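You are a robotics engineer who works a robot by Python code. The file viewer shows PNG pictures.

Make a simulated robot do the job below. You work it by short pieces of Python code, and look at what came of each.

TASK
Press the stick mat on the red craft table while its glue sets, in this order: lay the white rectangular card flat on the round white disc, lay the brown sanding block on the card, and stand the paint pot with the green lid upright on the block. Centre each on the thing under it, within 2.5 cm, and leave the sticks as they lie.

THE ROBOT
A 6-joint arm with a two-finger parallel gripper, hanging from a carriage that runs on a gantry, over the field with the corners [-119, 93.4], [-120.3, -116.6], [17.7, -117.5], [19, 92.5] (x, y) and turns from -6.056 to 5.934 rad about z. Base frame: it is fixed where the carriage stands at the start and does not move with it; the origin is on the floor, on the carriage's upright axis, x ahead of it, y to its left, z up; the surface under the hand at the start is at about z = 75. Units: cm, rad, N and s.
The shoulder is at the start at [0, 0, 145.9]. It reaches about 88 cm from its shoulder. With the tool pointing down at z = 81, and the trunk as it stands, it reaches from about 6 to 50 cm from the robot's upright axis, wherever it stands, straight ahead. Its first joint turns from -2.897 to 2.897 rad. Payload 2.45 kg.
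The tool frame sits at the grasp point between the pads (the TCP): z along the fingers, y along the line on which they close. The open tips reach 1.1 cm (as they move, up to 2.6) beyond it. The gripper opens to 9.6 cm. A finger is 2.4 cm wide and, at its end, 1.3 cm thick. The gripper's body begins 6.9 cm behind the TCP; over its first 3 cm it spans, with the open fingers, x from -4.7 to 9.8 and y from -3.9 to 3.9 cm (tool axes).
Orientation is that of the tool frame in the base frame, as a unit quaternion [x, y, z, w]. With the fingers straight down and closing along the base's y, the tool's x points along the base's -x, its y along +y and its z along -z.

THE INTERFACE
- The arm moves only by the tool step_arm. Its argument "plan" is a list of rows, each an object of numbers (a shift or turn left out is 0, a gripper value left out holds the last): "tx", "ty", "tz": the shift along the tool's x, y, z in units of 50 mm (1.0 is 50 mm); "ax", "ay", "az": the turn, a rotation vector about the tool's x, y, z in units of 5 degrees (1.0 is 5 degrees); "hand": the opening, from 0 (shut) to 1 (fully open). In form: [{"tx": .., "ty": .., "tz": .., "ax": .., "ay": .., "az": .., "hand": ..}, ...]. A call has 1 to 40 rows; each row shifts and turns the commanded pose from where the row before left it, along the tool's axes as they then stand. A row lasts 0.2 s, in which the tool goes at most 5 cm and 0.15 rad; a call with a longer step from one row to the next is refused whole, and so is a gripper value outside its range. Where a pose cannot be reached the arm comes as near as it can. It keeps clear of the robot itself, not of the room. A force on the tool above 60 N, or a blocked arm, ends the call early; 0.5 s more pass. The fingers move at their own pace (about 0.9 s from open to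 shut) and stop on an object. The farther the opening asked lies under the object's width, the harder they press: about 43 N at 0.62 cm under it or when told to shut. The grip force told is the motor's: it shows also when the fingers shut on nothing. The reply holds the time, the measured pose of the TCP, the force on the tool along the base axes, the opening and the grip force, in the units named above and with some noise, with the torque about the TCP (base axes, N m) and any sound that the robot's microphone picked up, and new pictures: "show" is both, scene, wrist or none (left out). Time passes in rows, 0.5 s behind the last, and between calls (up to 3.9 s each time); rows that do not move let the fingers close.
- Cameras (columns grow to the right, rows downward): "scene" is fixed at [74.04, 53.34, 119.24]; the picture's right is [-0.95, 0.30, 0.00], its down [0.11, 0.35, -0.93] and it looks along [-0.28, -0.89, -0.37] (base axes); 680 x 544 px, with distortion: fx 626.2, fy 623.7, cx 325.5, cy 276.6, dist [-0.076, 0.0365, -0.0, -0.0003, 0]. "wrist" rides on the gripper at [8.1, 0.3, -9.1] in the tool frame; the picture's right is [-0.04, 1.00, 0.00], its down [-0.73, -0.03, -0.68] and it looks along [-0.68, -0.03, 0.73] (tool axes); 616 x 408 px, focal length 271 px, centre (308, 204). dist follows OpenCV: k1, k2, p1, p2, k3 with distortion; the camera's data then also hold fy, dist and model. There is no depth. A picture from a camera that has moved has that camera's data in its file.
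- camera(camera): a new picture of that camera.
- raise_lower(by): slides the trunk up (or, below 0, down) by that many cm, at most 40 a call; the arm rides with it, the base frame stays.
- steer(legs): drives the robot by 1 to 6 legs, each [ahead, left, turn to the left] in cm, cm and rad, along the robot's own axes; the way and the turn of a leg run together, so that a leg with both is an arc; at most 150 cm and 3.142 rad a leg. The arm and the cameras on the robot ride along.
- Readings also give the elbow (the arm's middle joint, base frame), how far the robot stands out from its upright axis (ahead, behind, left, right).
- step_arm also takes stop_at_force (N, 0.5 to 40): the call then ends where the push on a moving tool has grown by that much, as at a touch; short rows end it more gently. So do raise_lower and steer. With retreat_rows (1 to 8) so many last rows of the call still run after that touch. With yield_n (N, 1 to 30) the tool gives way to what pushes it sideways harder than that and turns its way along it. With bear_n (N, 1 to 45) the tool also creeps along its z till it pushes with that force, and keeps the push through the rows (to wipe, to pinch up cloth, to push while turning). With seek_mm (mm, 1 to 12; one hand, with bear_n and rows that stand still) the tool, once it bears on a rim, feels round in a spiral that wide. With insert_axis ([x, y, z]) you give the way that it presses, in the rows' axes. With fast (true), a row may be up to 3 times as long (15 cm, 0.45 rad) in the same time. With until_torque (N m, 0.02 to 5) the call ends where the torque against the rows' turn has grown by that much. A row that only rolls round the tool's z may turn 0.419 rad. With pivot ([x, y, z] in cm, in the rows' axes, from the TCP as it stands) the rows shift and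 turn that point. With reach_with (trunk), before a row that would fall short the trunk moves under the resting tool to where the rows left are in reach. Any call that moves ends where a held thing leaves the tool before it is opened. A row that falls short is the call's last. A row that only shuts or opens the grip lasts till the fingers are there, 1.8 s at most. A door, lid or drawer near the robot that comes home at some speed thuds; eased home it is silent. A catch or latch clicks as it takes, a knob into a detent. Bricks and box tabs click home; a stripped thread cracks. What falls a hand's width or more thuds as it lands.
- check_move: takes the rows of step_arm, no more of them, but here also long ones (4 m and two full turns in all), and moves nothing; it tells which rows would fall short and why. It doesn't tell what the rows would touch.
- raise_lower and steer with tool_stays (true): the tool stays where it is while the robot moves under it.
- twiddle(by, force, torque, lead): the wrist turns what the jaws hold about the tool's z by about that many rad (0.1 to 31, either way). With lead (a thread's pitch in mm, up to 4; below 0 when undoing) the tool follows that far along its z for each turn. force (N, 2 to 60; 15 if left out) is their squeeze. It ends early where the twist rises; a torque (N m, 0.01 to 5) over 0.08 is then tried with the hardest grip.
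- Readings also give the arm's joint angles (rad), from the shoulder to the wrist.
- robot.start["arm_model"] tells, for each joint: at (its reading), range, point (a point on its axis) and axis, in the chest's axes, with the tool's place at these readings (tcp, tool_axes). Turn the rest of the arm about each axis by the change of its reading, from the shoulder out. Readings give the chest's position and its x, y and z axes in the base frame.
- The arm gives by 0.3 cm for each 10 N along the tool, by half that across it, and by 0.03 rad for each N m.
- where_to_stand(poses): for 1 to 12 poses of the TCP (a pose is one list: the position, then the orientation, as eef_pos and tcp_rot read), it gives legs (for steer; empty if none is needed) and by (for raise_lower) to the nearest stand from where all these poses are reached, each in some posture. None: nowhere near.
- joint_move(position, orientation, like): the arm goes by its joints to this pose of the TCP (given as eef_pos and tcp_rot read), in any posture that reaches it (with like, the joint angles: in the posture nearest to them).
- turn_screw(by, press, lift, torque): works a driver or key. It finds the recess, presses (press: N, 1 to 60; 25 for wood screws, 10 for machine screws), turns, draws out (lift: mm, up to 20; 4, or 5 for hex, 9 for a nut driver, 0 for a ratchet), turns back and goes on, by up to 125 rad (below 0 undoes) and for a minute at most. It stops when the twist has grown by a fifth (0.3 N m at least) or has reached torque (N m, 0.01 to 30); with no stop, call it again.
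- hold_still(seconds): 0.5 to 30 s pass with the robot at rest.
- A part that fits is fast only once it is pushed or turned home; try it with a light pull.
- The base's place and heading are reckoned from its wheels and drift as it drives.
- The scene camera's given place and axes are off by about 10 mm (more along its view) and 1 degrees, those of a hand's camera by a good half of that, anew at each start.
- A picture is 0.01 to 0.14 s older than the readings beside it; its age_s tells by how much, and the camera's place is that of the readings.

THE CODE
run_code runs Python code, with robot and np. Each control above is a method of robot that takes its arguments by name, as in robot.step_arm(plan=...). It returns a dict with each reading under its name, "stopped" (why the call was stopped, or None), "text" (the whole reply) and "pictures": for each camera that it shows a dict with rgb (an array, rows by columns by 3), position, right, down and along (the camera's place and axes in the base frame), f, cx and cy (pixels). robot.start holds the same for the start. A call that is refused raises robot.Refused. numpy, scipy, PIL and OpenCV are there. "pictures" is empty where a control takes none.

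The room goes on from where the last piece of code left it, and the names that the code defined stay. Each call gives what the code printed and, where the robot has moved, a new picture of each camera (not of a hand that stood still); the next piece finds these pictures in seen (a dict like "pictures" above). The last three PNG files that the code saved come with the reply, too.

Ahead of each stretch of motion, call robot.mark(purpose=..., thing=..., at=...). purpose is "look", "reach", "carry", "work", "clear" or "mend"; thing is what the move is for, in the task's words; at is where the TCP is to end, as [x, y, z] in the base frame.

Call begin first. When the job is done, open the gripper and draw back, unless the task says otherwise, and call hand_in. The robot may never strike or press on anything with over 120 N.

Request:
begin()

```text
The code runs in /workdir/runs/start0.
t: 0.0
eef_pos: [45.7, -2.52, 101.21]
tcp_rot: [0.0, 1.0, 0.001, 0.0]
ft_force: [-0.6, 0.1, -0.2]
ft_torque: [-0.03, 0.0, 0.0]
grip_width: 9.61
gripper_force: 0.1
joint angles: [0.056, 0.379, 0.0, 1.607, 0.0, -1.986, -0.056]
elbow: [16.47, -0.87, 114.28]
trunk travel left (down, up): [-41.3, 18.9]
robot x, y, heading: [-0.3, 0.17, -0.003]
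stands out: [50.4, 9.4, 9.4, 13.3]
chest position: [-0.08, 0.06, 145.91]
chest axes: [[1.0, 0.0, 0.0], [0.0, 1.0, 0.0], [0.0, 0.0, 1.0]]
at 0 s; pictures: scene, wrist
```

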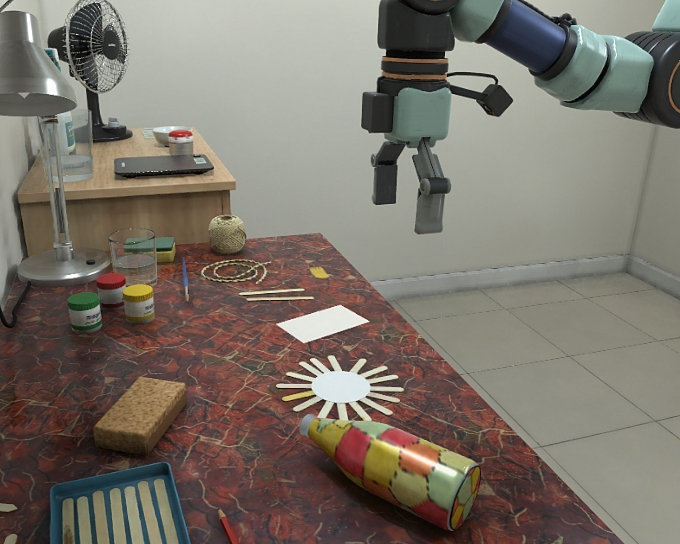

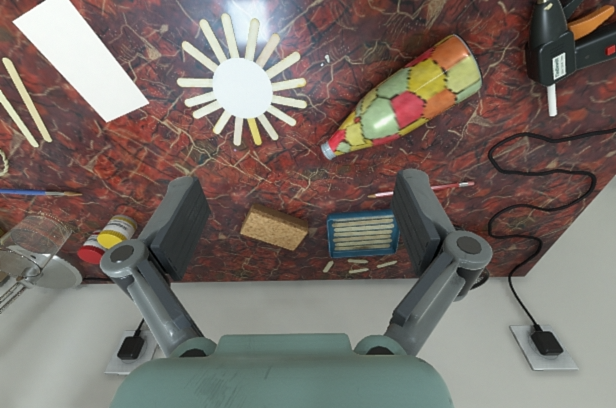

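```python
s=robot.start
for k,v in s.items():
    if k!='pictures': print(k,v)
for c,p in s['pictures'].items():
    print(c,{k:v for k,v in p.items() if k!='rgb'})
from PIL import Image
import cv2
def up(img,name,box=None,sc=3):
    if box: img=img[box[1]:box[3],box[0]:box[2]]
    Image.fromarray(cv2.resize(img,None,fx=sc,fy=sc,interpolation=cv2.INTER_CUBIC)).save(name)
S0=s['pictures']['scene'];W0=s['pictures']['wrist']
up(S0['rgb'],'a.png',(0,200,480,544),3)
up(W0['rgb'],'b.png',None,2)
print([m for m in dir(robot) if not m.startswith('_')])
```

```text
stopped None
text t: 0.0
eef_pos: [45.7, -2.52, 101.21]
tcp_rot: [0.0, 1.0, 0.001, 0.0]
ft_force: [-0.6, 0.1, -0.2]
ft_torque: [-0.03, 0.0, 0.0]
grip_width: 9.61
gripper_force: 0.1
joint angles: [0.056, 0.379, 0.0, 1.607, 0.0, -1.986, -0.056]
elbow: [16.47, -0.87, 114.28]
trunk travel left (down, up): [-41.3, 18.9]
robot x, y, heading: [-0.3, 0.17, -0.003]
stands out: [50.4, 9.4, 9.4, 13.3]
chest position: [-0.08, 0.06, 145.91]
chest axes: [[1.0, 0.0, 0.0], [0.0, 1.0, 0.0], [0.0, 0.0, 1.0]]
t 0.0
eef_pos [45.7, -2.52, 101.21]
tcp_rot [0.0, 1.0, 0.001, 0.0]
ft_force [-0.6, 0.1, -0.2]
ft_torque [-0.03, 0.0, 0.0]
grip_width 9.61
gripper_force 0.1
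joint angles [0.056, 0.379, 0.0, 1.607, 0.0, -1.986, -0.056]
elbow [16.47, -0.87, 114.28]
trunk travel left (down, up) [-41.3, 18.9]
robot x, y, heading [-0.3, 0.17, -0.003]
stands out [50.4, 9.4, 9.4, 13.3]
chest position [-0.08, 0.06, 145.91]
chest axes [[1.0, 0.0, 0.0], [0.0, 1.0, 0.0], [0.0, 0.0, 1.0]]
arm_model {'at': [0.05655, 0.37926, 0.0, 1.60762, 0.0, -1.98706, -0.05655], 'range': [[-2.86234, 2.86234], [-1.15192, 2.16421], [0.0, 0.0], [0.03491, 2.56563], [-2.86234, 2.86234], [-2.00713, 0.95993], [-3.00197, 3.00197]], 'point': [[0.0, 0.0, 10.09], [0.0, 0.0, 0.0], [3.93, -0.22, -9.86], [16.47, -0.93, -31.53], [26.82, -1.52, -30.93], [45.7, -2.59, -22.58], [45.7, -2.59, -29.58]], 'axis': [[0.0, 0.0, -1.0], [-0.0565, -0.9984, 0.0], [0.0, 0.0, 0.0], [-0.0565, -0.9984, 0.0], [0.9132, -0.0517, 0.4042], [-0.0565, -0.9984, 0.0], [0.0, 0.0, -1.0]], 'slides': [False, False, False, False, False, False, False], 'tcp': [45.7, -2.59, -44.74], 'tool_axes': [[-1.0, 0.0001, 0.0], [0.0001, 1.0, 0.0], [0.0, 0.0, -1.0]]}
scene {'position': array([ 74.04,  53.34, 119.24]), 'right': array([-0.9525,  0.3044,  0.    ]), 'down': array([ 0.1122,  0.3511, -0.9296]), 'along': array([-0.283 , -0.8854, -0.3686]), 'f': 626.2, 'cx': 325.5, 'cy': 276.6, 'fy': 623.7, 'dist': array([-0.076 ,  0.0365, -0.    , -0.0003,  0.    ]), 'model': 'radial', 'age_s': 0.06}
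wrist {'position': array([ 37.67,  -2.26, 110.18]), 'right': array([ 3.980e-02,  9.992e-01, -9.000e-04]), 'down': array([ 0.7336, -0.0285,  0.6791]), 'along': array([ 0.6785, -0.0277, -0.7341]), 'f': 270.7, 'cx': 308.0, 'cy': 204.0, 'age_s': 0.022}
['Refused', 'start']
at 0 s; pictures: a.png, b.png
```

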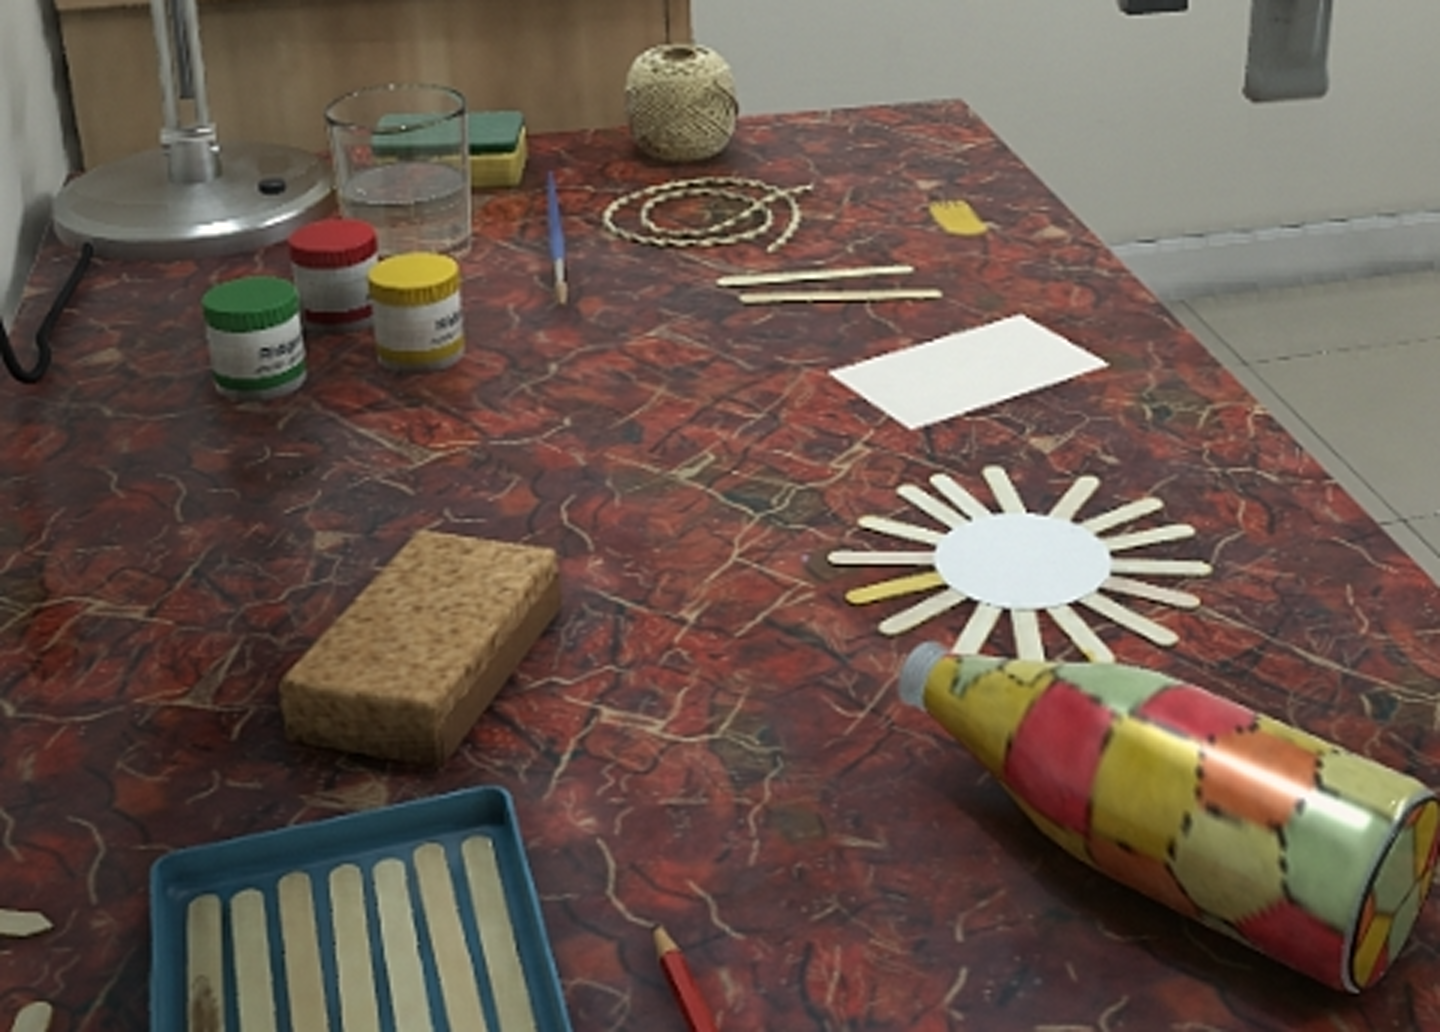

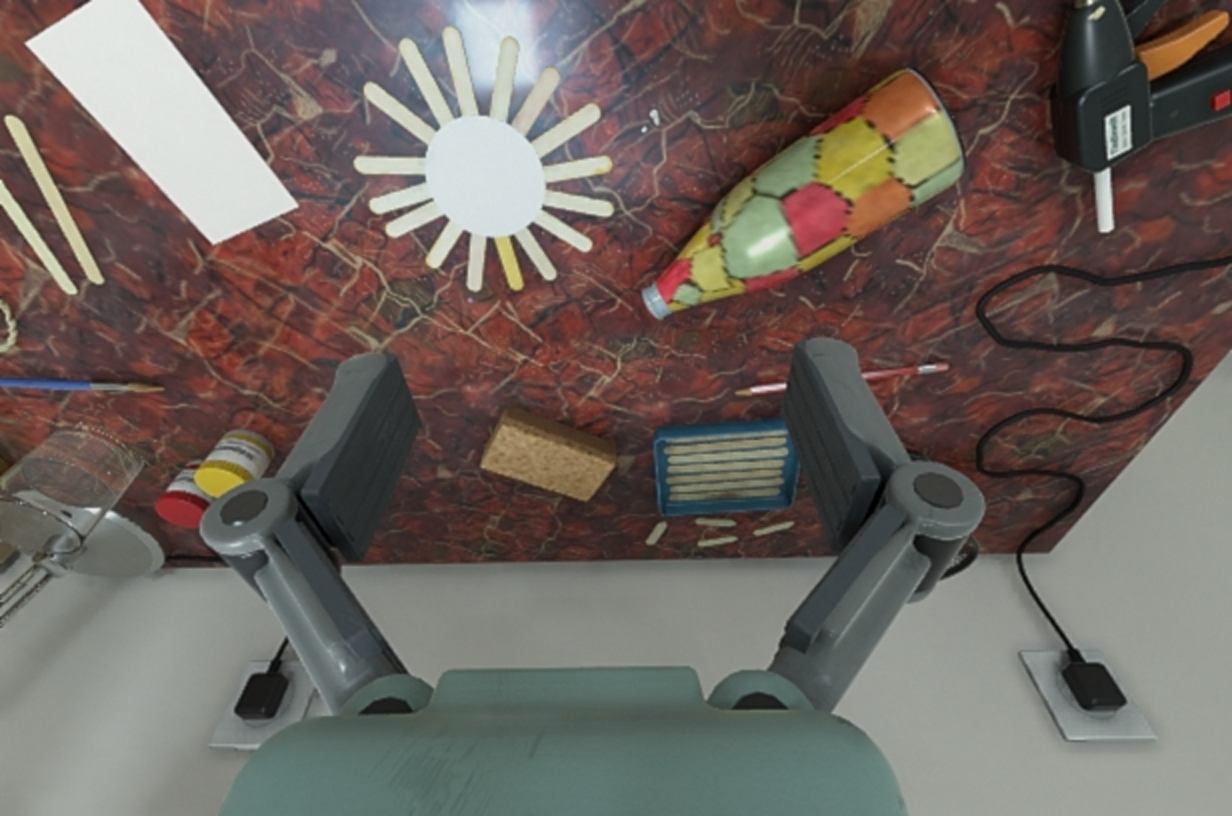

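```python
from scipy.spatial.transform import Rotation as Rot
np.set_printoptions(precision=2,suppress=True)
def ray(p,u,v):
    K=np.array([[p['f'],0,p['cx']],[0,p.get('fy',p['f']),p['cy']],[0,0,1.]])
    d=np.array(p.get('dist',np.zeros(5)),float)
    x,y=cv2.undistortPoints(np.array([[[u,v]]],float),K,d)[0,0]
    r=x*np.array(p['right'])+y*np.array(p['down'])+np.array(p['along'])
    return np.array(p['position'],float),r/np.linalg.norm(r)
def onz(p,u,v,z=75):
    o,r=ray(p,u,v);return o+r*(z-o[2])/r[2]
def proj(p,X):
    d=np.atleast_2d(np.array(X,float))-p['position']
    c=np.stack([d@p['right'],d@p['down'],d@p['along']],1)
    K=np.array([[p['f'],0,p['cx']],[0,p.get('fy',p['f']),p['cy']],[0,0,1.]])
    return cv2.projectPoints(c,np.zeros(3),np.zeros(3),K,np.array(p.get('dist',np.zeros(5)),float))[0][:,0]
def tri(obs):
    A=np.zeros((3,3));b=np.zeros(3);rs=[]
    for p,u,v in obs:
        o,r=ray(p,u,v);M=np.eye(3)-np.outer(r,r);A+=M;b+=M@o;rs.append((o,M))
    X=np.linalg.solve(A,b)
    return X,[round(float(np.linalg.norm(M@(X-o))),2) for o,M in rs]
sa=lambda u,v:((u+.5)/3-.5,200+(v+.5)/3-.5)
wb=lambda u,v:((u+.5)/2-.5,(v+.5)/2-.5)
pairs={'c1':((830,373),(213,243)),'c2':((911,428),(298,207)),'c3':((1023,314),(26,43)),'disc':((1023,561),(485,176)),'ystick':((847,598),(517,290)),'blk1':((421,531),(481,465)),'blk2':((556,549),(502,417)),'blk3':((439,701),(616,458)),'blk4':((281,683),(588,500)),'brush':((563,305),(164,389)),'pencil':((658,926),(736,393)),'ylid':((414,268),(222,480)),'rlid':((333,234),(181,510))}
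for k,(a,b) in pairs.items():
    print(k,tri([(S0,*sa(*a)),(W0,*wb(*b))]),onz(S0,*sa(*a)),onz(W0,*wb(*b)))
print('c4',onz(S0,*sa(1110,364)))
print('edge',onz(S0,*sa(963,99)),onz(S0,*sa(1165,303)),onz(S0,*sa(1439,588)),onz(S0,620,544))
print('green',onz(S0,*sa(251,294),80),onz(S0,*sa(260,398)))
print('back',onz(W0,*wb(1048,552)),onz(W0,*wb(400,563)))
```

```text
c1 (array([ 54.1 , -31.04,  76.18]), [1.21, 1.21]) [ 53.94 -35.54  75.  ] [ 53.54 -30.81  75.  ]
c2 (array([ 51.78, -23.95,  76.33]), [1.12, 1.12]) [ 51.53 -28.11  75.  ] [ 51.3  -23.84  75.  ]
c3 (array([ 42.46, -34.25,  76.71]), [1.16, 1.16]) [ 41.55 -39.73  75.  ] [ 41.8  -34.69  75.  ]
disc (array([ 50.33, -11.47,  76.14]), [1.03, 1.03]) [ 50.28 -14.38  75.  ] [ 49.81 -11.12  75.  ]
ystick (array([ 58.34, -10.78,  76.16]), [0.99, 0.99]) [ 58.44 -13.83  75.  ] [ 58.02 -10.44  75.  ]
blk1 (array([ 74.9 , -16.56,  78.56]), [1.25, 1.25]) [ 75.71 -25.05  75.  ] [ 77.21 -17.16  75.  ]
blk2 (array([ 69.51, -13.78,  78.27]), [1.44, 1.44]) [ 69.94 -21.63  75.  ] [ 70.82 -13.91  75.  ]
blk3 (array([74.65, -4.38, 78.46]), [1.35, 1.35]) [ 75.6  -11.37  75.  ] [76.7  -3.89 75.  ]
blk4 (array([80.27, -7.22, 78.54]), [1.16, 1.16]) [ 81.64 -14.45  75.  ] [83.14 -7.1  75.  ]
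brush (array([ 66.51, -42.08,  76.7 ]), [1.35, 1.35]) [ 66.66 -49.06  75.  ] [ 66.4  -42.27  75.  ]
pencil (array([68.8 ,  6.1 , 76.22]), [0.97, 0.97]) [69.3  3.7 75. ] [68.77  6.78 75.  ]
ylid (array([ 74.06, -39.19,  80.72]), [1.61, 1.61]) [ 74.82 -57.52  75.  ] [ 78.46 -43.77  75.  ]
rlid (array([ 78.16, -45.39,  80.72]), [1.6, 1.6]) [ 79.62 -64.98  75.  ] [ 83.18 -50.83  75.  ]
c4 [ 39.22 -32.01  75.  ]
edge [ 32.65 -79.85  75.  ] [ 33.16 -38.69  75.  ] [33.86 -6.68 75.  ] [34.59 20.14 75.  ]
green [ 83.16 -43.93  80.  ] [ 83.31 -41.6   75.  ]
back [95.03 46.   75.  ] [ 94.48 -30.63  75.  ]
at 0 s; pictures: none, as the robot has not moved
```

```python
def shot(cam,n=1):
    ps=[]
    for i in range(n):
        r=robot.camera(camera=cam)
        ps.append(r['pictures'][cam])
    p=dict(ps[-1]);p['rgb']=np.mean([q['rgb'] for q in ps],0).round().astype(np.uint8)
    for k in('position','right','down','along'): p[k]=np.mean([q[k] for q in ps],0)
    p['r']={k:v for k,v in r.items() if k!='pictures'}
    return p
S0=shot('scene',4);W0=shot('wrist',4)
print(W0['r'])
up(S0['rgb'],'a.png',(260,280,420,430),8)
up(S0['rgb'],'b.png',(350,60,530,250),6)
AM=s['arm_model']
def fk(q):
    R=np.eye(3);t=np.zeros(3);pts=[]
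    for i in range(7):
        ax=np.array(AM['axis'][i]);p=np.array(AM['point'][i])
        pts.append(R@p+t)
        Ri=Rot.from_rotvec(ax*(q[i]-AM['at'][i])).as_matrix()
        t=R@(p-Ri@p)+t;R=R@Ri
    return R@np.array(AM['tcp'])+t,R@np.array(AM['tool_axes']).T,np.array(pts)
from scipy.optimize import least_squares
idx=[0,1,3,4,5,6]
def ik(P,R,chest,q0=None):
    q0=np.array(AM['at'] if q0 is None else q0,float)
    lo=np.array([AM['range'][i][0] for i in idx]);hi=np.array([AM['range'][i][1] for i in idx])
    def f(x):
        q=np.zeros(7);q[idx]=x;p,r,_=fk(q)
        return np.r_[p+chest-P,30*Rot.from_matrix(r@R.T).as_rotvec()]
    o=least_squares(f,np.clip(q0[idx],lo+1e-3,hi-1e-3),bounds=(lo,hi))
    q=np.zeros(7);q[idx]=o.x
    return q,round(float(np.linalg.norm(o.fun)),2)
R0=np.diag([-1.,1,-1])
def ori(yaw,tilt=0):
    return Rot.from_euler('z',yaw,degrees=True).as_matrix()@Rot.from_euler('y',-tilt,degrees=True).as_matrix()@R0
for ch in ([2,-24,134],):
    for P in ([46.5,-29.3,76],[46.5,-29.3,84],[50,-11,82],[50,-11,76.5],[50,-11,86]):
        print(ch,P,ik(np.array(P),ori(18),np.array(ch)))
for ch in ([17.5,-16,134],[17.5,-16,130],[17.5,-16,127]):
    for P,R in (([74.5,-10,77],ori(60)),([74.5,-10,84],ori(60)),([50,-11,82],ori(18)),([50,-11,78],ori(18))):
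        print(ch,P,ik(np.array(P),R,np.array(ch)))
```

```text
{'stopped': None, 'text': 'taken', 'taken': ''}
[2, -24, 134] [46.5, -29.3, 76] (array([ 0.12,  0.31,  0.  ,  1.27,  0.  , -1.58, -0.43]), 0.0)
[2, -24, 134] [46.5, -29.3, 84] (array([ 0.12,  0.32,  0.  ,  1.52,  0.  , -1.84, -0.43]), 0.0)
[2, -24, 134] [50, -11, 82] (array([-0.26,  0.46,  0.  ,  1.23, -0.  , -1.7 , -0.05]), 0.0)
[2, -24, 134] [50, -11, 76.5] (array([-0.26,  0.48,  0.  ,  1.02,  0.  , -1.5 , -0.05]), 0.0)
[2, -24, 134] [50, -11, 86] (array([-0.26,  0.47,  0.  ,  1.35,  0.  , -1.82, -0.05]), 0.0)
[17.5, -16, 134] [74.5, -10, 77] (array([-0.1 ,  0.92,  0.  ,  0.22, -0.  , -1.13, -0.94]), 0.74)
[17.5, -16, 134] [74.5, -10, 84] (array([-0.1 ,  0.76,  0.  ,  0.77,  0.  , -1.53, -0.94]), 0.0)
[17.5, -16, 134] [50, -11, 82] (array([-0.15, -0.02,  0.  ,  1.9 ,  0.  , -1.88, -0.16]), 0.0)
[17.5, -16, 134] [50, -11, 78] (array([-0.15, -0.04,  0.  ,  1.78,  0.  , -1.74, -0.16]), 0.0)
[17.5, -16, 130] [74.5, -10, 77] (array([-0.1 ,  0.8 ,  0.  ,  0.59, -0.  , -1.39, -0.94]), 0.0)
[17.5, -16, 130] [74.5, -10, 84] (array([-0.1 ,  0.75,  0.  ,  0.93,  0.  , -1.68, -0.94]), 0.0)
[17.5, -16, 130] [50, -11, 82] (array([-0.15,  0.  ,  0.  ,  2.  , -0.  , -2.01, -0.16]), 0.0)
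[17.5, -16, 130] [50, -11, 78] (array([-0.15, -0.02,  0.  ,  1.9 ,  0.  , -1.88, -0.16]), 0.0)
[17.5, -16, 127] [74.5, -10, 77] (array([-0.1 ,  0.76,  0.  ,  0.77,  0.  , -1.53, -0.94]), 0.0)
[17.5, -16, 127] [74.5, -10, 84] (array([-0.1 ,  0.75,  0.  ,  1.02,  0.  , -1.77, -0.94]), 0.0)
[17.5, -16, 127] [50, -11, 82] (array([-0.15, -0.01,  0.  ,  2.07, -0.  , -2.01, -0.16]), 2.18)
[17.5, -16, 127] [50, -11, 78] (array([-0.15, -0.  ,  0.  ,  1.98,  0.  , -1.97, -0.16]), 0.0)
at 0 s; pictures: a.png, b.png
```

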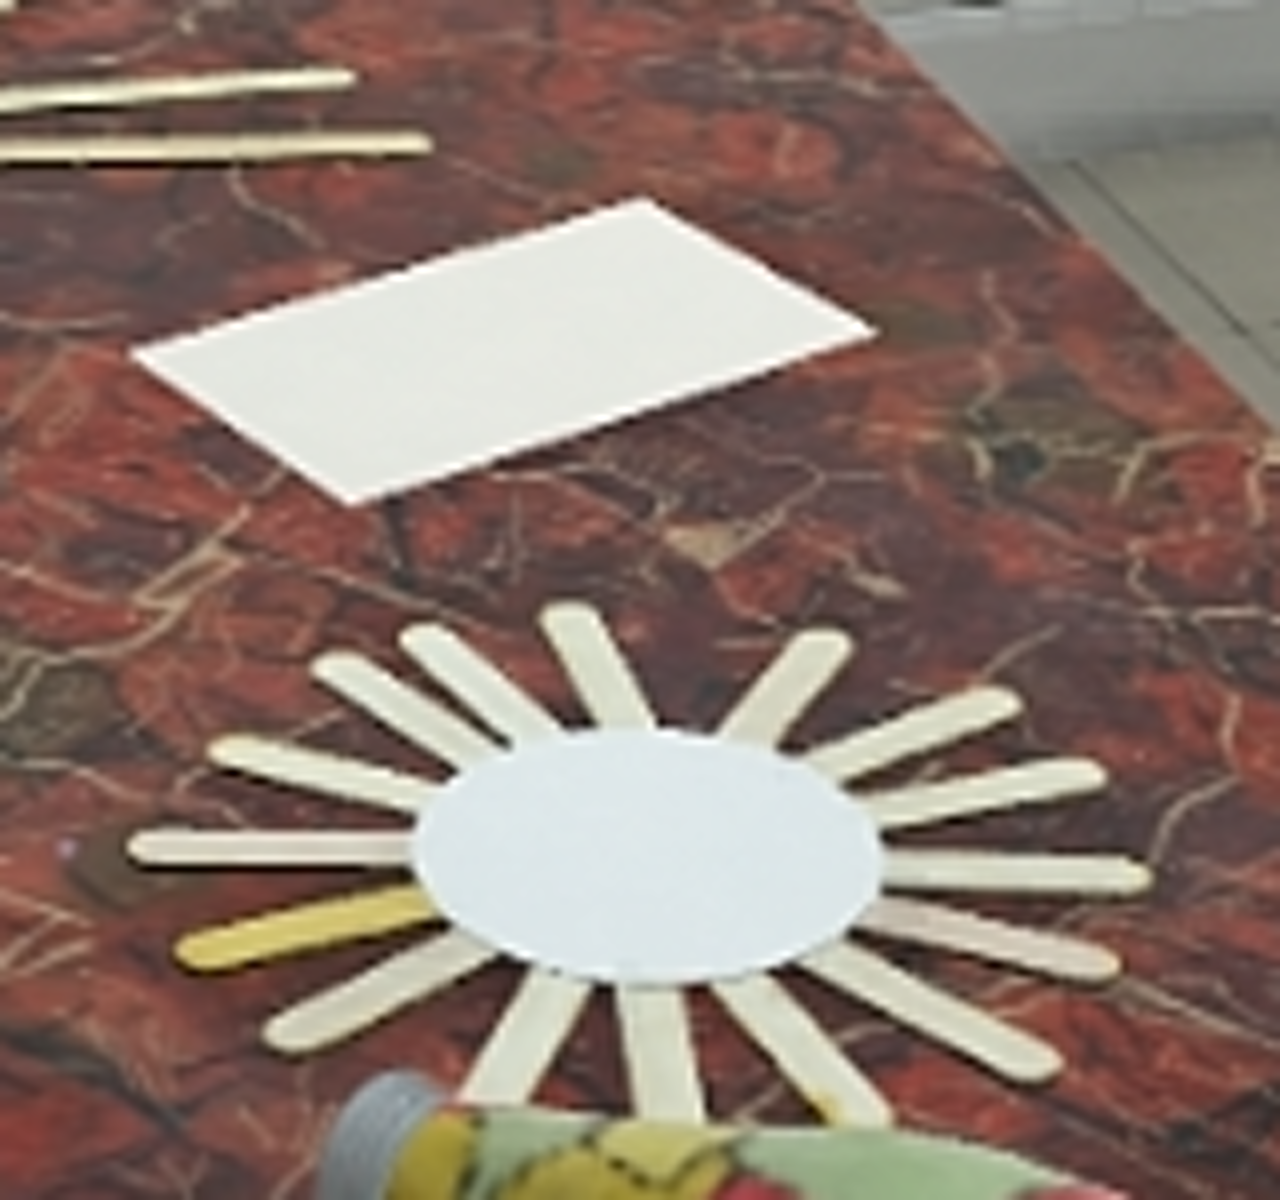

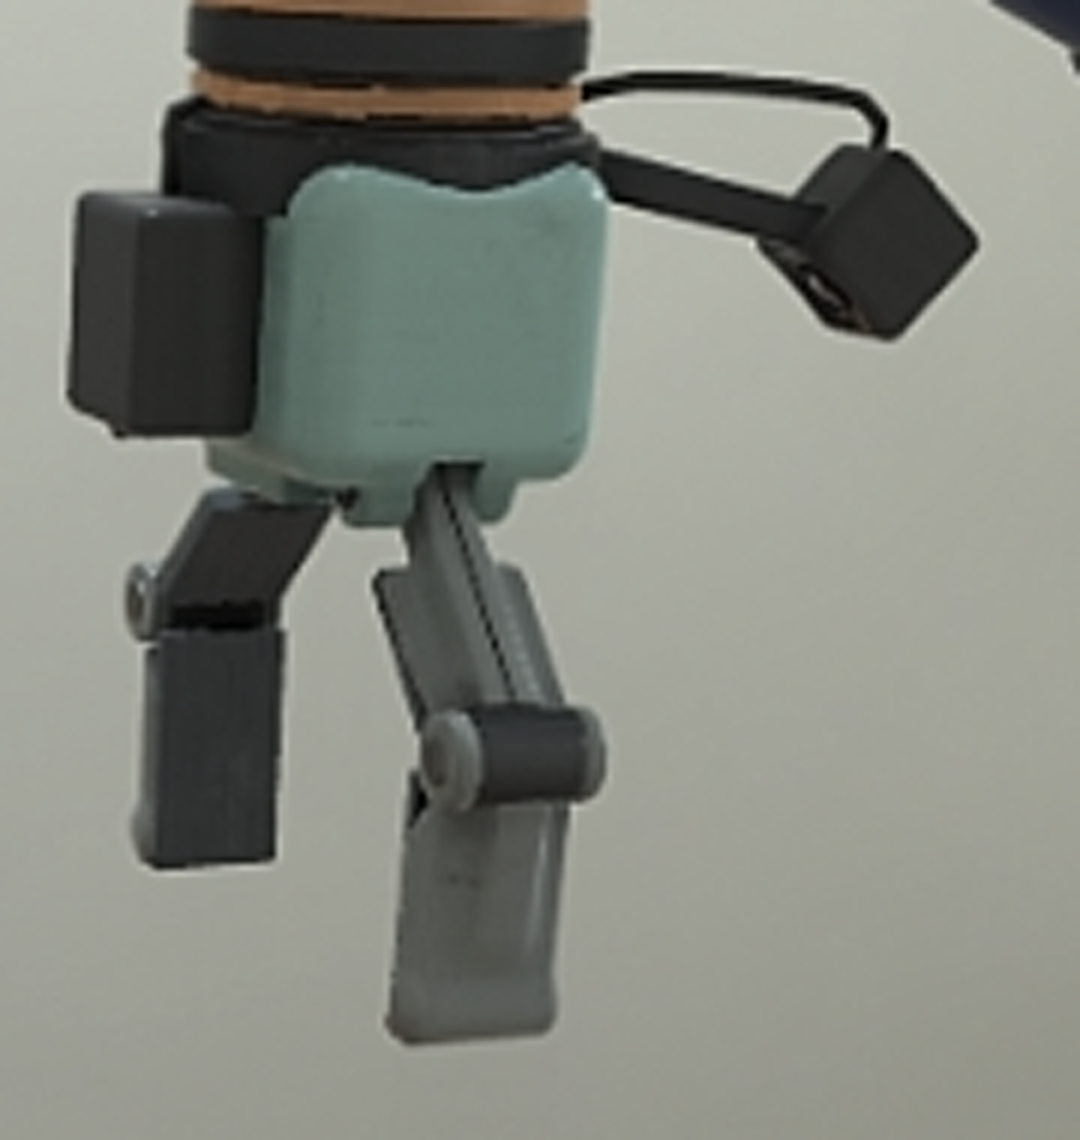

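```python
robot.mark(purpose='reach',thing='white rectangular card',at=[46.5,-29.3,76.8])
r=robot.steer(legs=[[1.8,-24.5,0]]);print(r['text'])
W1=shot('wrist',3);S1=shot('scene',3);r1=r
r=robot.raise_lower(by=-14);print(r['text'])
W2=shot('wrist',3);S2=shot('scene',3);r2=r
up(W1['rgb'],'a.png',None,2);up(W2['rgb'],'b.png',None,2)
```

```text
t: 1.9
eef_pos: [47.46, -26.11, 101.22]
tcp_rot: [-0.003, 1.0, 0.0, 0.001]
ft_force: [0.2, 0.0, -0.3]
ft_torque: [0.0, 0.03, 0.02]
grip_width: 9.61
gripper_force: 0.1
joint angles: [0.056, 0.379, 0.0, 1.607, 0.0, -1.986, -0.056]
elbow: [18.55, -24.7, 114.31]
trunk travel left (down, up): [-41.3, 18.9]
robot x, y, heading: [1.97, -24.13, 0.003]
stands out: [50.4, 9.4, 9.4, 13.3]
chest position: [1.87, -23.84, 145.92]
chest axes: [[1.0, 0.0059, 0.0], [-0.0059, 1.0, 0.0], [0.0, 0.0, 1.0]]
t: 4.1
eef_pos: [47.54, -26.11, 87.21]
tcp_rot: [-0.003, 1.0, 0.0, 0.001]
ft_force: [0.6, 0.4, -0.4]
ft_torque: [0.01, 0.01, 0.0]
grip_width: 9.61
gripper_force: 0.1
joint angles: [0.056, 0.379, 0.0, 1.607, 0.0, -1.986, -0.056]
elbow: [18.31, -24.76, 100.54]
trunk travel left (down, up): [-27.3, 32.9]
robot x, y, heading: [2.05, -23.83, -0.0]
stands out: [50.4, 9.4, 9.4, 13.3]
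chest position: [1.73, -23.88, 131.94]
chest axes: [[1.0, 0.0059, 0.0], [-0.0059, 1.0, 0.0], [0.0, 0.0, 1.0]]
at 4 s; pictures: scene, wrist, a.png, b.png
```

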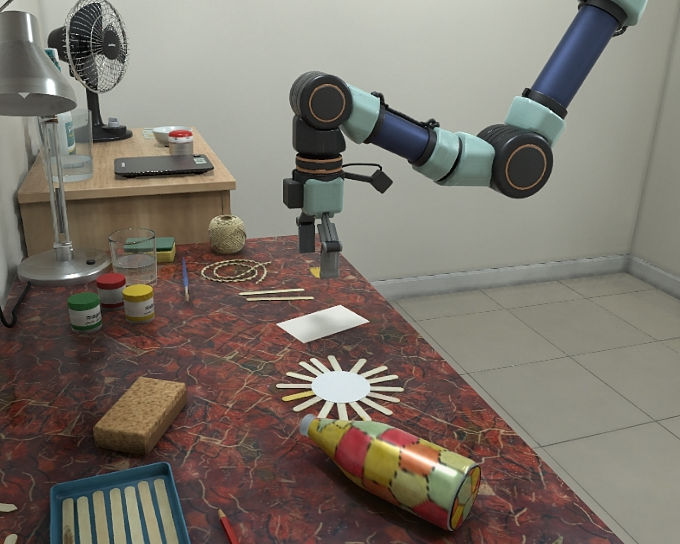

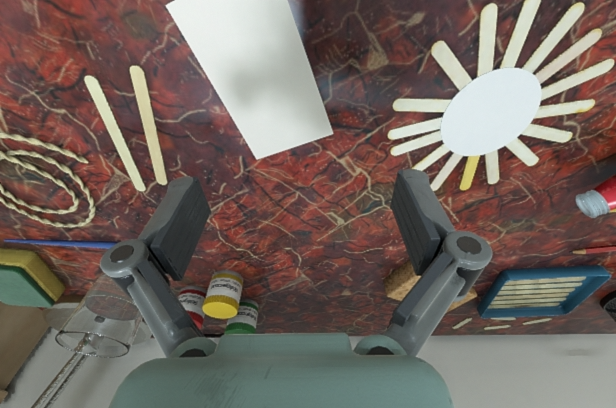

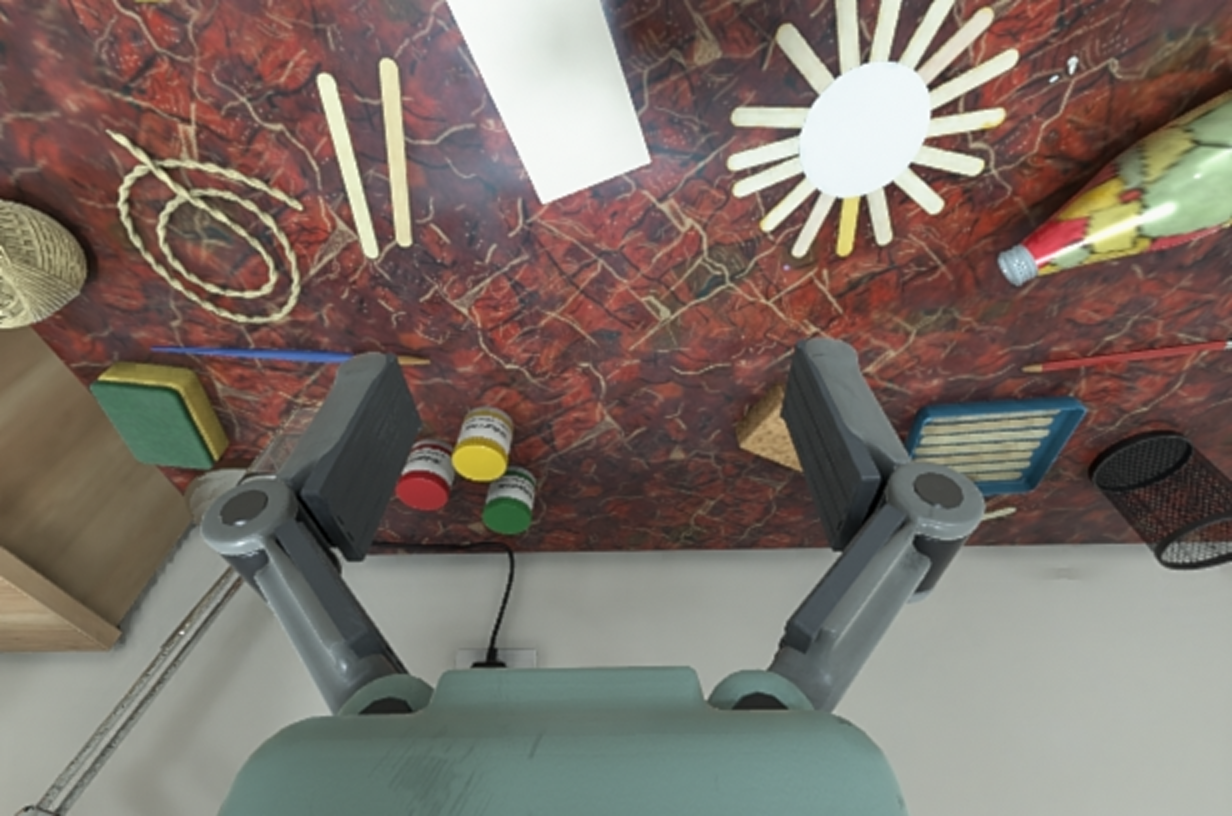

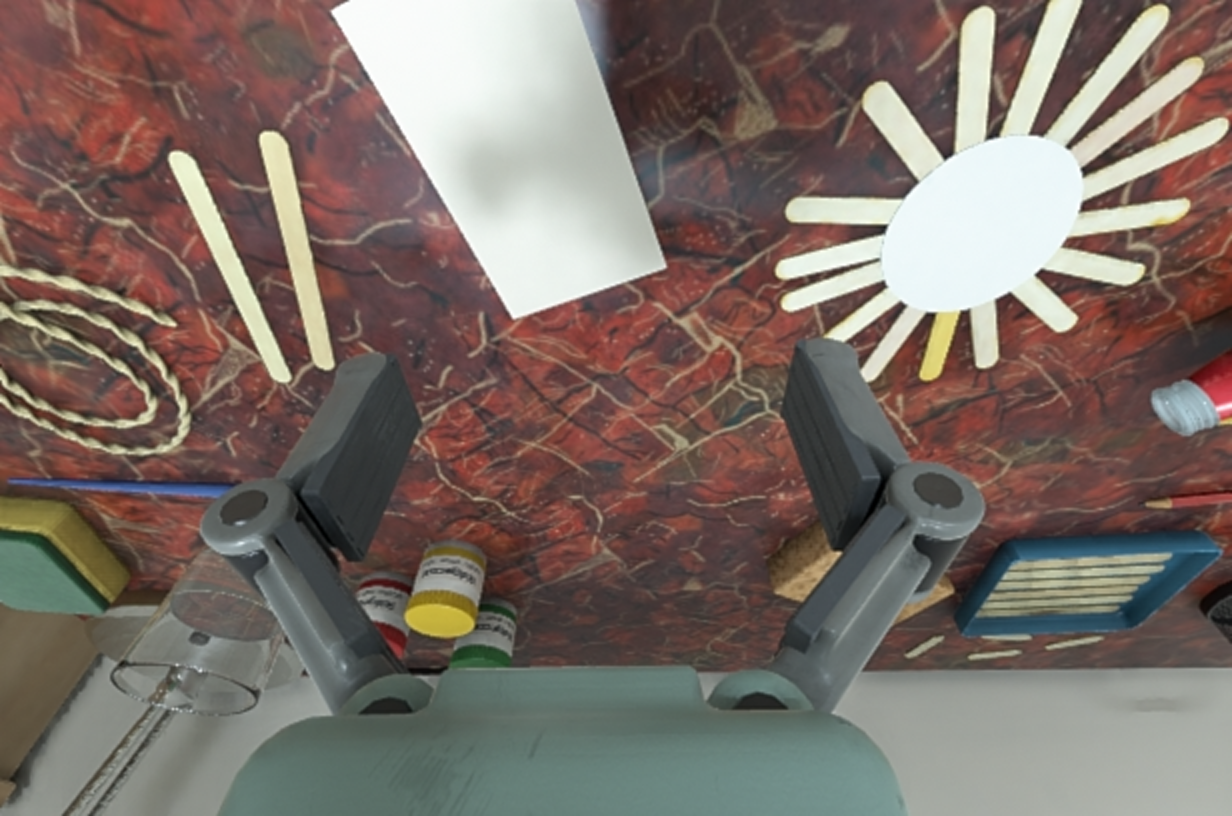

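```python
def rays(p,uv):
    K=np.array([[p['f'],0,p['cx']],[0,p.get('fy',p['f']),p['cy']],[0,0,1.]])
    xy=cv2.undistortPoints(np.array(uv,float).reshape(-1,1,2),K,np.array(p.get('dist',np.zeros(5)),float))[:,0]
    return xy[:,:1]*p['right']+xy[:,1:]*p['down']+p['along']
def onzs(p,uv,z=75):
    r=rays(p,uv);return p['position']+r*((z-p['position'][2])/r[:,2:])
def projf(p,X):
    d=np.array(X,float)-p['position'];z=d@p['along'];x=d@p['right']/z;y=d@p['down']/z
    k=np.array(p.get('dist',np.zeros(5)));r2=x*x+y*y;g=1+k[0]*r2+k[1]*r2*r2
    xd=x*g+2*k[2]*x*y+k[3]*(r2+2*x*x);yd=y*g+k[2]*(r2+2*y*y)+2*k[3]*x*y
    u=p['f']*xd+p['cx'];v=p.get('fy',p['f'])*yd+p['cy']
    return np.stack([np.where(z>0,u,-99),np.where(z>0,v,-99)],-1)
def rect(p,z=75,xr=(33,95),yr=(-65,25),res=.1,mask=None):
    xs=np.arange(xr[0],xr[1],res);ys=np.arange(yr[0],yr[1],res)
    Y,X=np.meshgrid(ys,xs);G=np.stack([X,Y,np.full_like(X,z)],-1)
    uv=projf(p,G).astype(np.float32)
    im=cv2.remap(p['rgb'],uv[...,0],uv[...,1],cv2.INTER_CUBIC)
    m=np.ones(p['rgb'].shape[:2],np.uint8) if mask is None else mask
    return im,cv2.remap(m,uv[...,0],uv[...,1],cv2.INTER_NEAREST),G
def tablemask(p):
    b=cv2.GaussianBlur(p['rgb'].astype(np.float32),(0,0),2)
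    m=((b[...,0]>1.12*b[...,1])&(b[...,1]<115)&(b[...,0]<170)).astype(np.uint8)
    return cv2.morphologyEx(m,cv2.MORPH_CLOSE,np.ones((3,3)))
def match(pa,pb,search=15,half=20,step=25,thr=.65,z=75):
    A,ma,G=rect(pa,z,mask=tablemask(pa));B,mb,_=rect(pb,z,mask=tablemask(pb))
    f=lambda I:(cv2.GaussianBlur(I.astype(np.float32),(0,0),1.2)-cv2.GaussianBlur(I.astype(np.float32),(0,0),7))
    A=f(A);B=f(B);out=[];h=half;S=search
    for i in range(h+S,A.shape[0]-h-S,step):
        for j in range(h+S,A.shape[1]-h-S,step):
            if ma[i-h:i+h+1,j-h:j+h+1].mean()<.96: continue
            c=cv2.matchTemplate(B[i-h-S:i+h+S+1,j-h-S:j+h+S+1],A[i-h:i+h+1,j-h:j+h+1],cv2.TM_CCOEFF_NORMED)
            a,b=np.unravel_index(c.argmax(),c.shape)
            if c[a,b]<thr or a in(0,c.shape[0]-1) or b in(0,c.shape[1]-1): continue
            if mb[i+a-S-h:i+a-S+h+1,j+b-S-h:j+b-S+h+1].mean()<.93: continue
            da=.5*(c[a-1,b]-c[a+1,b])/(c[a-1,b]-2*c[a,b]+c[a+1,b]);db=.5*(c[a,b-1]-c[a,b+1])/(c[a,b-1]-2*c[a,b]+c[a,b+1])
            Xa=G[i,j];Xb=Xa+np.array([a-S+da,b-S+db,0])*.1
            out.append(np.r_[projf(pa,Xa),projf(pb,Xb)])
    return np.array(out)
def adj(p,x,off=(0,0,0,0)):
    q=dict(p);M=np.stack([p['right'],p['down'],p['along']],1)
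    U,_,Vt=np.linalg.svd(M);M=U@Vt
    q['position']=p['position']+M@x[:3]+np.array(off[:3])
    M=Rot.from_euler('z',off[3],degrees=True).as_matrix()@M@Rot.from_rotvec(np.radians(x[3:6])).as_matrix()
    q['right'],q['down'],q['along']=M.T
    return q
m12=match(W1,W2);m01=match(W0,W1);m02=match(W0,W2)
ms1=match(W1,S1,search=70,thr=.6);ms0=match(W0,S0,search=70,thr=.6)
print(len(m12),len(m01),len(m02),len(ms1),len(ms0))
def res(x):
    xw=x[:6];xs=x[6:12];z=x[12];w0=adj(W0,xw,[x[13],x[14],0,x[15]]);w1=adj(W1,xw,[*x[16:19],0]);w2=adj(W2,xw);sc=adj(S0,xs)
    o=[]
    for a,b,m in((w2,w1,m12[:,[2,3,0,1]]),(w0,w1,m01),(w2,w0,m02[:,[2,3,0,1]]),(w1,sc,ms1),(w0,sc,ms0)):
        o.append((projf(b,onzs(a,m[:,:2],z))-m[:,2:]).ravel()/.5)
    o+= [xw[:3]/.4,xw[3:]/.4,xs[:3]/.9,xs[3:]/.8,[(z-75)/.4],x[13:15]/.4,[x[15]/.3],x[16:19]/.05]
    return np.concatenate(o)
o=least_squares(res,np.zeros(19),loss='soft_l1');o=least_squares(res,o.x,loss='cauchy',f_scale=2);X=o.x
print(X[:6],X[6:12],X[12:],np.median(abs(o.fun)))
print(np.sqrt(np.diag(np.linalg.inv(o.jac.T@o.jac))))
```

```text
130 114 77 127 104
[ 0.03  0.27 -0.19  0.46 -0.09 -0.09] [ 0.24  0.71  0.56 -0.68  0.71 -0.91] [74.84 -0.02 -0.01 -0.09  0.08 -0.04 -0.12] 0.17166714422978657
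[0.38 0.38 0.35 0.04 0.21 0.23 0.56 0.32 0.39 0.04 0.29 0.12 0.3  0.13
 0.05 0.02 0.02 0.01 0.03]
at 4 s; pictures: none, as the robot has not moved
```

```python
XW=X[:6].copy();XS=X[6:12].copy();ZT=X[12]
w0=adj(W0,XW,[X[13],X[14],0,X[15]]);w1=adj(W1,XW,[*X[16:19],0]);w2=adj(W2,XW);sc=adj(S0,XS)
for k,(a,b) in pairs.items():
    print(k,tri([(sc,*sa(*a)),(w0,*wb(*b))]))
def cardfit(p,c,z,thr=120):
    im,m,G=rect(p,z,(c[0]-10,c[0]+10),(c[1]-8,c[1]+8),.025)
    g=(im.min(2)>thr).astype(np.uint8)
    n,l=cv2.connectedComponents(cv2.morphologyEx(g,cv2.MORPH_OPEN,np.ones((9,9))));g=(l==l[400,320])
    pts=G[g][:,:2].astype(np.float32)
    return cv2.minAreaRect(pts),im
ims=[]
for p in (w0,w1,w2,sc):
    rr,im=cardfit(p,(46.5,-29.3),ZT+.04);print(rr);ims.append(im[::2,::2])
Image.fromarray(np.hstack(ims)).save('a.png')
print('green',tri([(sc,*sa(251,294)),(w1,*wb(507,516))]))
print('yel',tri([(sc,*sa(414,268)),(w1,*wb(480,463))]))
print('red',tri([(sc,*sa(333,234)),(w1,*wb(421,493))]))
# finger tips check
for S,r in ((S0,s),(S2,r2)):
    P=np.array(r['eef_pos']);R=Rot.from_quat(r['tcp_rot']).as_matrix()
    T=np.array([P+R@np.array([a,b,1.1]) for a in(-1.2,1.2) for b in(-4.8,4.8)])
    print(projf(adj(S,XS),T))
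def draw(p,T,name,box=None,scl=3):
    img=p['rgb'];box=box or (0,0,img.shape[1],img.shape[0])
    im=cv2.resize(img[box[1]:box[3],box[0]:box[2]],None,fx=scl,fy=scl,interpolation=cv2.INTER_CUBIC)
    for u,v in projf(p,np.array(T)):
        cv2.circle(im,(int((u-box[0]+.5)*scl),int((v-box[1]+.5)*scl)),3,(0,255,255),-1)
    Image.fromarray(im).save(name)
draw(w2,T,'b.png',(130,130,490,300),4);draw(adj(S2,XS),T,'c.png',(270,190,380,300),8)
```

```text
c1 (array([ 53.4 , -31.15,  74.87]), [0.04, 0.04])
c2 (array([ 51.11, -24.05,  74.98]), [0.02, 0.02])
c3 (array([ 41.53, -35.04,  74.99]), [0.04, 0.04])
disc (array([ 49.74, -11.32,  74.86]), [0.06, 0.06])
ystick (array([ 57.8 , -10.51,  75.06]), [0.05, 0.05])
blk1 (array([ 74.22, -16.23,  77.56]), [0.05, 0.05])
blk2 (array([ 68.9 , -13.48,  77.25]), [0.29, 0.29])
blk3 (array([74.05, -4.01, 77.55]), [0.27, 0.27])
blk4 (array([79.59, -6.86, 77.61]), [0.04, 0.04])
brush (array([ 65.72, -41.83,  75.55]), [0.07, 0.07])
pencil (array([68.29,  6.58, 75.41]), [0.04, 0.04])
ylid (array([ 73.23, -38.8 ,  79.63]), [0.2, 0.2])
rlid (array([ 77.24, -44.88,  79.61]), [0.12, 0.12])
((46.3327522277832, -29.606870651245117), (12.754254341125488, 7.914493560791016), 18.513776779174805)
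((48.229454040527344, -30.2376651763916), (12.672277450561523, 11.049205780029297), 87.95462036132812)
((46.30329132080078, -29.48240089416504), (12.73615550994873, 8.244138717651367), 18.484039306640625)
((46.34907531738281, -29.682540893554688), (12.85879898071289, 7.895365238189697), 18.641799926757812)
green (array([ 81.17, -37.66,  79.68]), [0.14, 0.14])
yel (array([ 73.29, -38.53,  79.91]), [0.04, 0.04])
red (array([ 77.25, -44.7 ,  79.77]), [0.04, 0.04])
[[384.73 203.62]
 [424.33 229.96]
 [404.87 202.22]
 [446.74 228.06]]
[[305.92 253.4 ]
 [326.29 276.9 ]
 [321.23 251.98]
 [342.94 275.13]]
at 4 s; pictures: a.png, b.png, c.png
```

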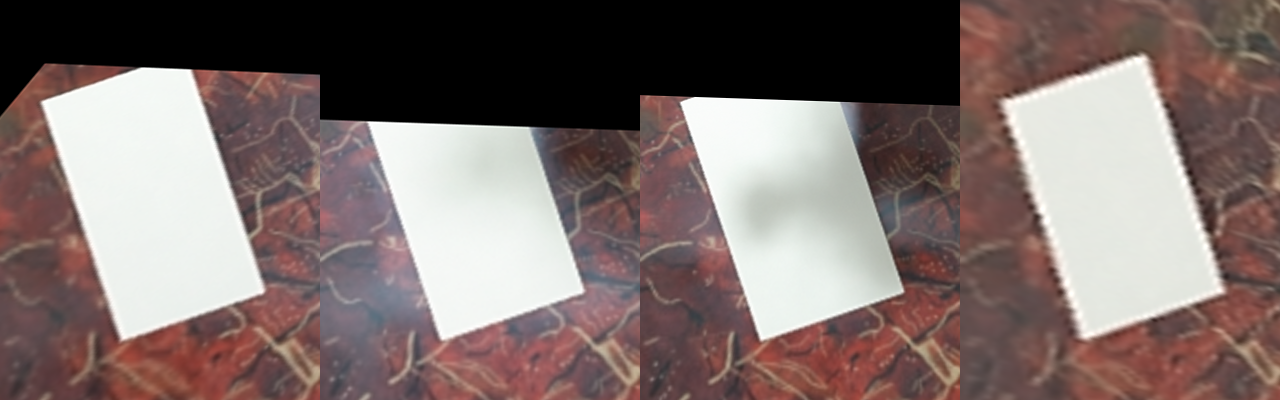

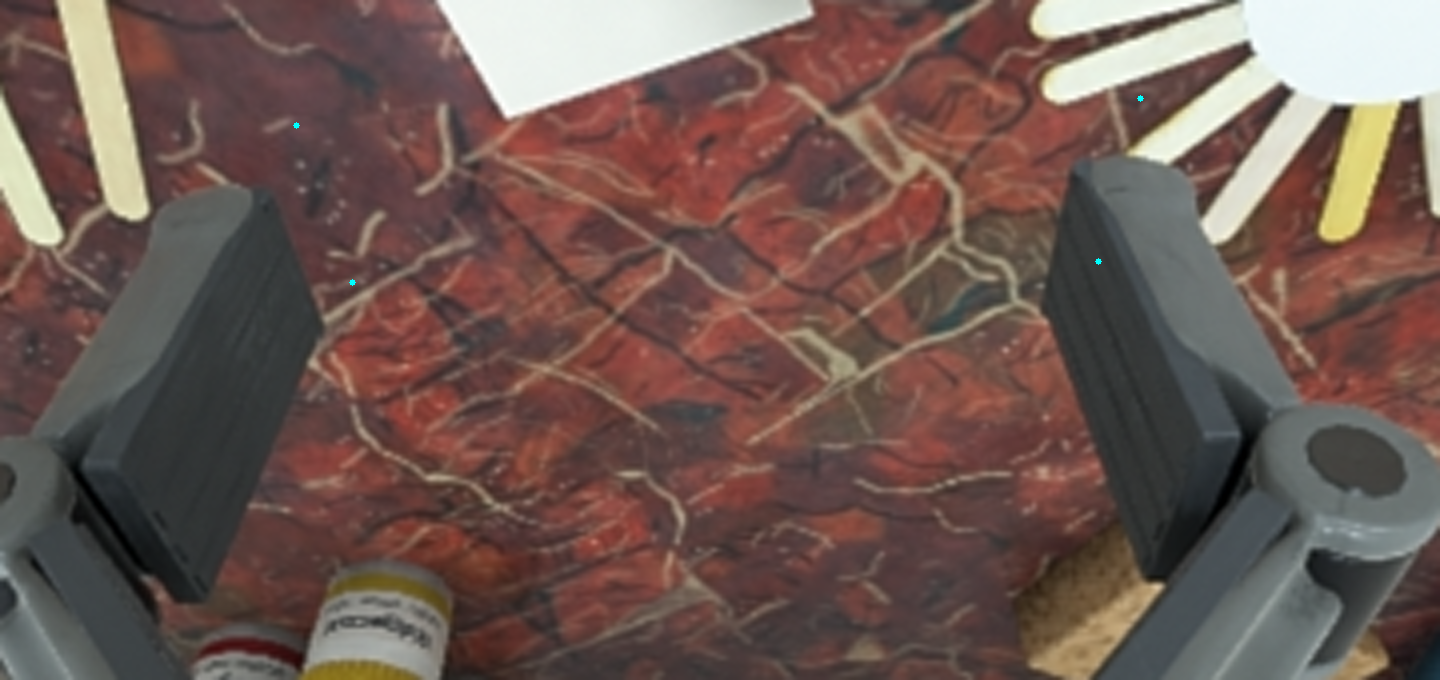

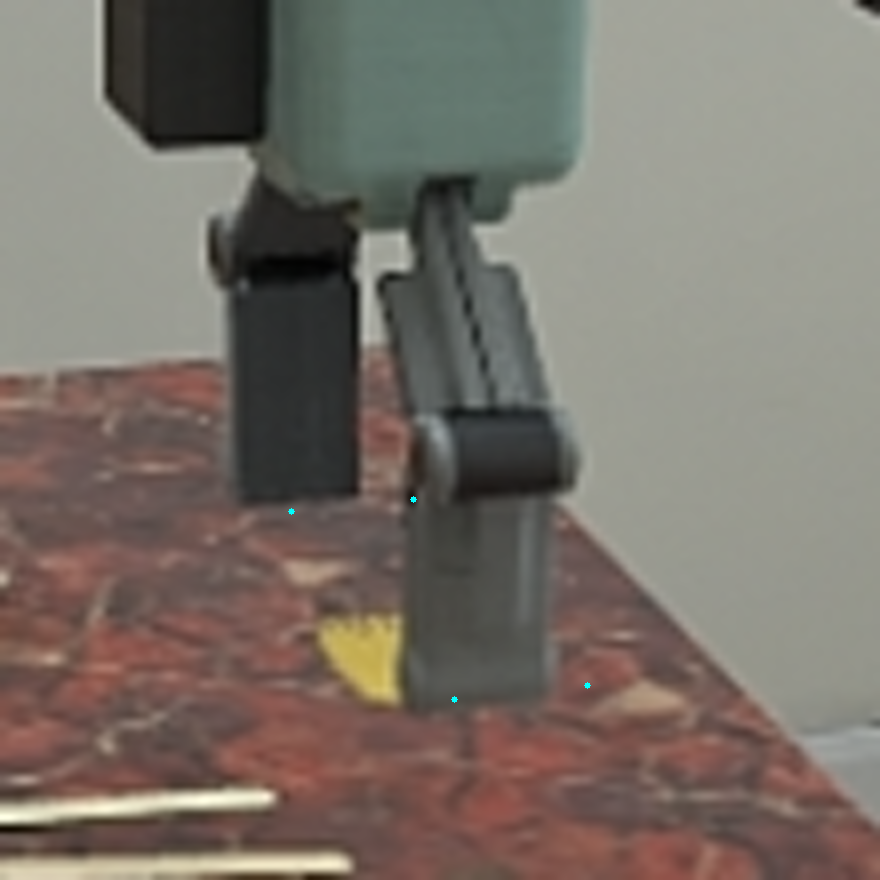

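```python
cr=lambda u,v,b,k:(b[0]+(u+.5)/k-.5,b[1]+(v+.5)/k-.5)
fw=np.array([cr(*p,(130,130),4) for p in((270,193),(325,325),(1074,165),(1042,303))])
fs2=np.array([cr(*p,(270,190),8) for p in((360,495),(238,503))])
fs0=np.array([cr(*p,(350,60),6) for p in((277,860),(155,868))])
def pose(r): return np.array(r['eef_pos']),Rot.from_quat(r['tcp_rot']).as_matrix()
P2,R2=pose(r2);P0_,R0_=pose(s)
camT=R0_.T@(s['pictures']['wrist']['position']-P0_);print(camT,R2.T@(W2['position']-P2))
def res2(x):
    hw,tz,hy=x[19:22]+np.array([1.15,1.1,4.8])
    T=np.array([[hw,-hy,tz],[-hw,-hy,tz],[hw,hy,tz],[-hw,hy,tz]])
    w2=adj(W2,x[:6]);sc=adj(S0,x[6:12])
    return np.r_[res(x),((projf(w2,P2+T@R2.T)-fw)/1.).ravel(),((projf(sc,P2+T[:2]@R2.T)-fs2)/.6).ravel(),((projf(sc,P0_+[x[13],x[14],0]+T[:2]@R0_.T)-fs0)/.8).ravel(),x[19:22]/.06]
o=least_squares(res2,np.r_[X,0,0,0],loss='soft_l1');o=least_squares(res2,o.x,loss='cauchy',f_scale=2);X2=o.x
print(X2[:6],X2[6:12],X2[12:],np.median(abs(o.fun)),o.fun[-19:])
XW=X2[:6].copy();XS=X2[6:12].copy();ZT=X2[12]
w0=adj(W0,XW,[X2[13],X2[14],0,X2[15]]);w1=adj(W1,XW,[*X2[16:19],0]);w2=adj(W2,XW);sc=adj(S0,XS)
for k,(a,b) in pairs.items():
    print(k,tri([(sc,*sa(*a)),(w0,*wb(*b))]))
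for p in (w0,w2,sc):
    rr,im=cardfit(p,(46.5,-29.3),ZT+.04,150);print(rr)
cs=[onz(w2,*wb(*q),ZT+.04) for q in((513,319),(666,267),(332,12))];print(cs,np.linalg.norm(cs[0]-cs[1]),np.linalg.norm(cs[0]-cs[2]),(cs[1]+cs[2])/2)
print('green',tri([(sc,*sa(251,294)),(w1,*wb(507,516))]))
print('yel',tri([(sc,*sa(414,268)),(w1,*wb(480,463))]))
print('red',tri([(sc,*sa(333,234)),(w1,*wb(421,493))]))
```

```text
[ 8.03  0.28 -8.97] [ 7.97  0.26 -9.12]
[ 0.6  -0.34 -0.84  0.45 -0.17 -0.01] [ 1.07  0.72  0.22 -0.7   0.81 -0.88] [74.9   0.02 -0.   -0.09  0.07 -0.04 -0.12 -0.01 -0.    0.02] 0.1740448630515914 [ 0.4  -0.9  -0.04  0.17 -0.12 -0.44  0.07  0.51 -0.7   0.3   0.42  0.9
 -0.9  -1.14  0.54 -1.14 -0.11 -0.05  0.34]
c1 (array([ 52.53, -30.58,  74.92]), [0.04, 0.04])
c2 (array([ 50.25, -23.48,  75.05]), [0.02, 0.02])
c3 (array([ 40.65, -34.44,  75.06]), [0.04, 0.04])
disc (array([ 48.91, -10.74,  74.93]), [0.06, 0.06])
ystick (array([56.97, -9.95, 75.12]), [0.04, 0.04])
blk1 (array([ 73.39, -15.71,  77.62]), [0.05, 0.05])
blk2 (array([ 68.08, -12.95,  77.31]), [0.29, 0.29])
blk3 (array([73.25, -3.48, 77.6 ]), [0.28, 0.28])
blk4 (array([78.78, -6.34, 77.66]), [0.04, 0.04])
brush (array([ 64.83, -41.3 ,  75.6 ]), [0.07, 0.07])
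pencil (array([67.5 ,  7.12, 75.46]), [0.04, 0.04])
ylid (array([ 72.36, -38.29,  79.68]), [0.2, 0.2])
rlid (array([ 76.36, -44.37,  79.66]), [0.12, 0.12])
((45.46500015258789, -29.057504653930664), (12.704450607299805, 7.739676475524902), 18.43496322631836)
((45.47374725341797, -29.083751678466797), (12.672831535339355, 7.763391971588135), 18.434980392456055)
((45.4637451171875, -29.103748321533203), (12.736071586608887, 7.763391971588135), 18.434946060180664)
[array([ 52.66, -30.72,  74.94]), array([ 50.22, -23.56,  74.94]), array([ 40.74, -34.69,  74.94])] 7.559665380473768 12.563925466703113 [ 45.48 -29.12  74.94]
green (array([ 80.31, -37.16,  79.73]), [0.14, 0.14])
yel (array([ 72.41, -38.01,  79.96]), [0.04, 0.04])
red (array([ 76.37, -44.19,  79.82]), [0.04, 0.04])
at 4 s; pictures: none, as the robot has not moved
```

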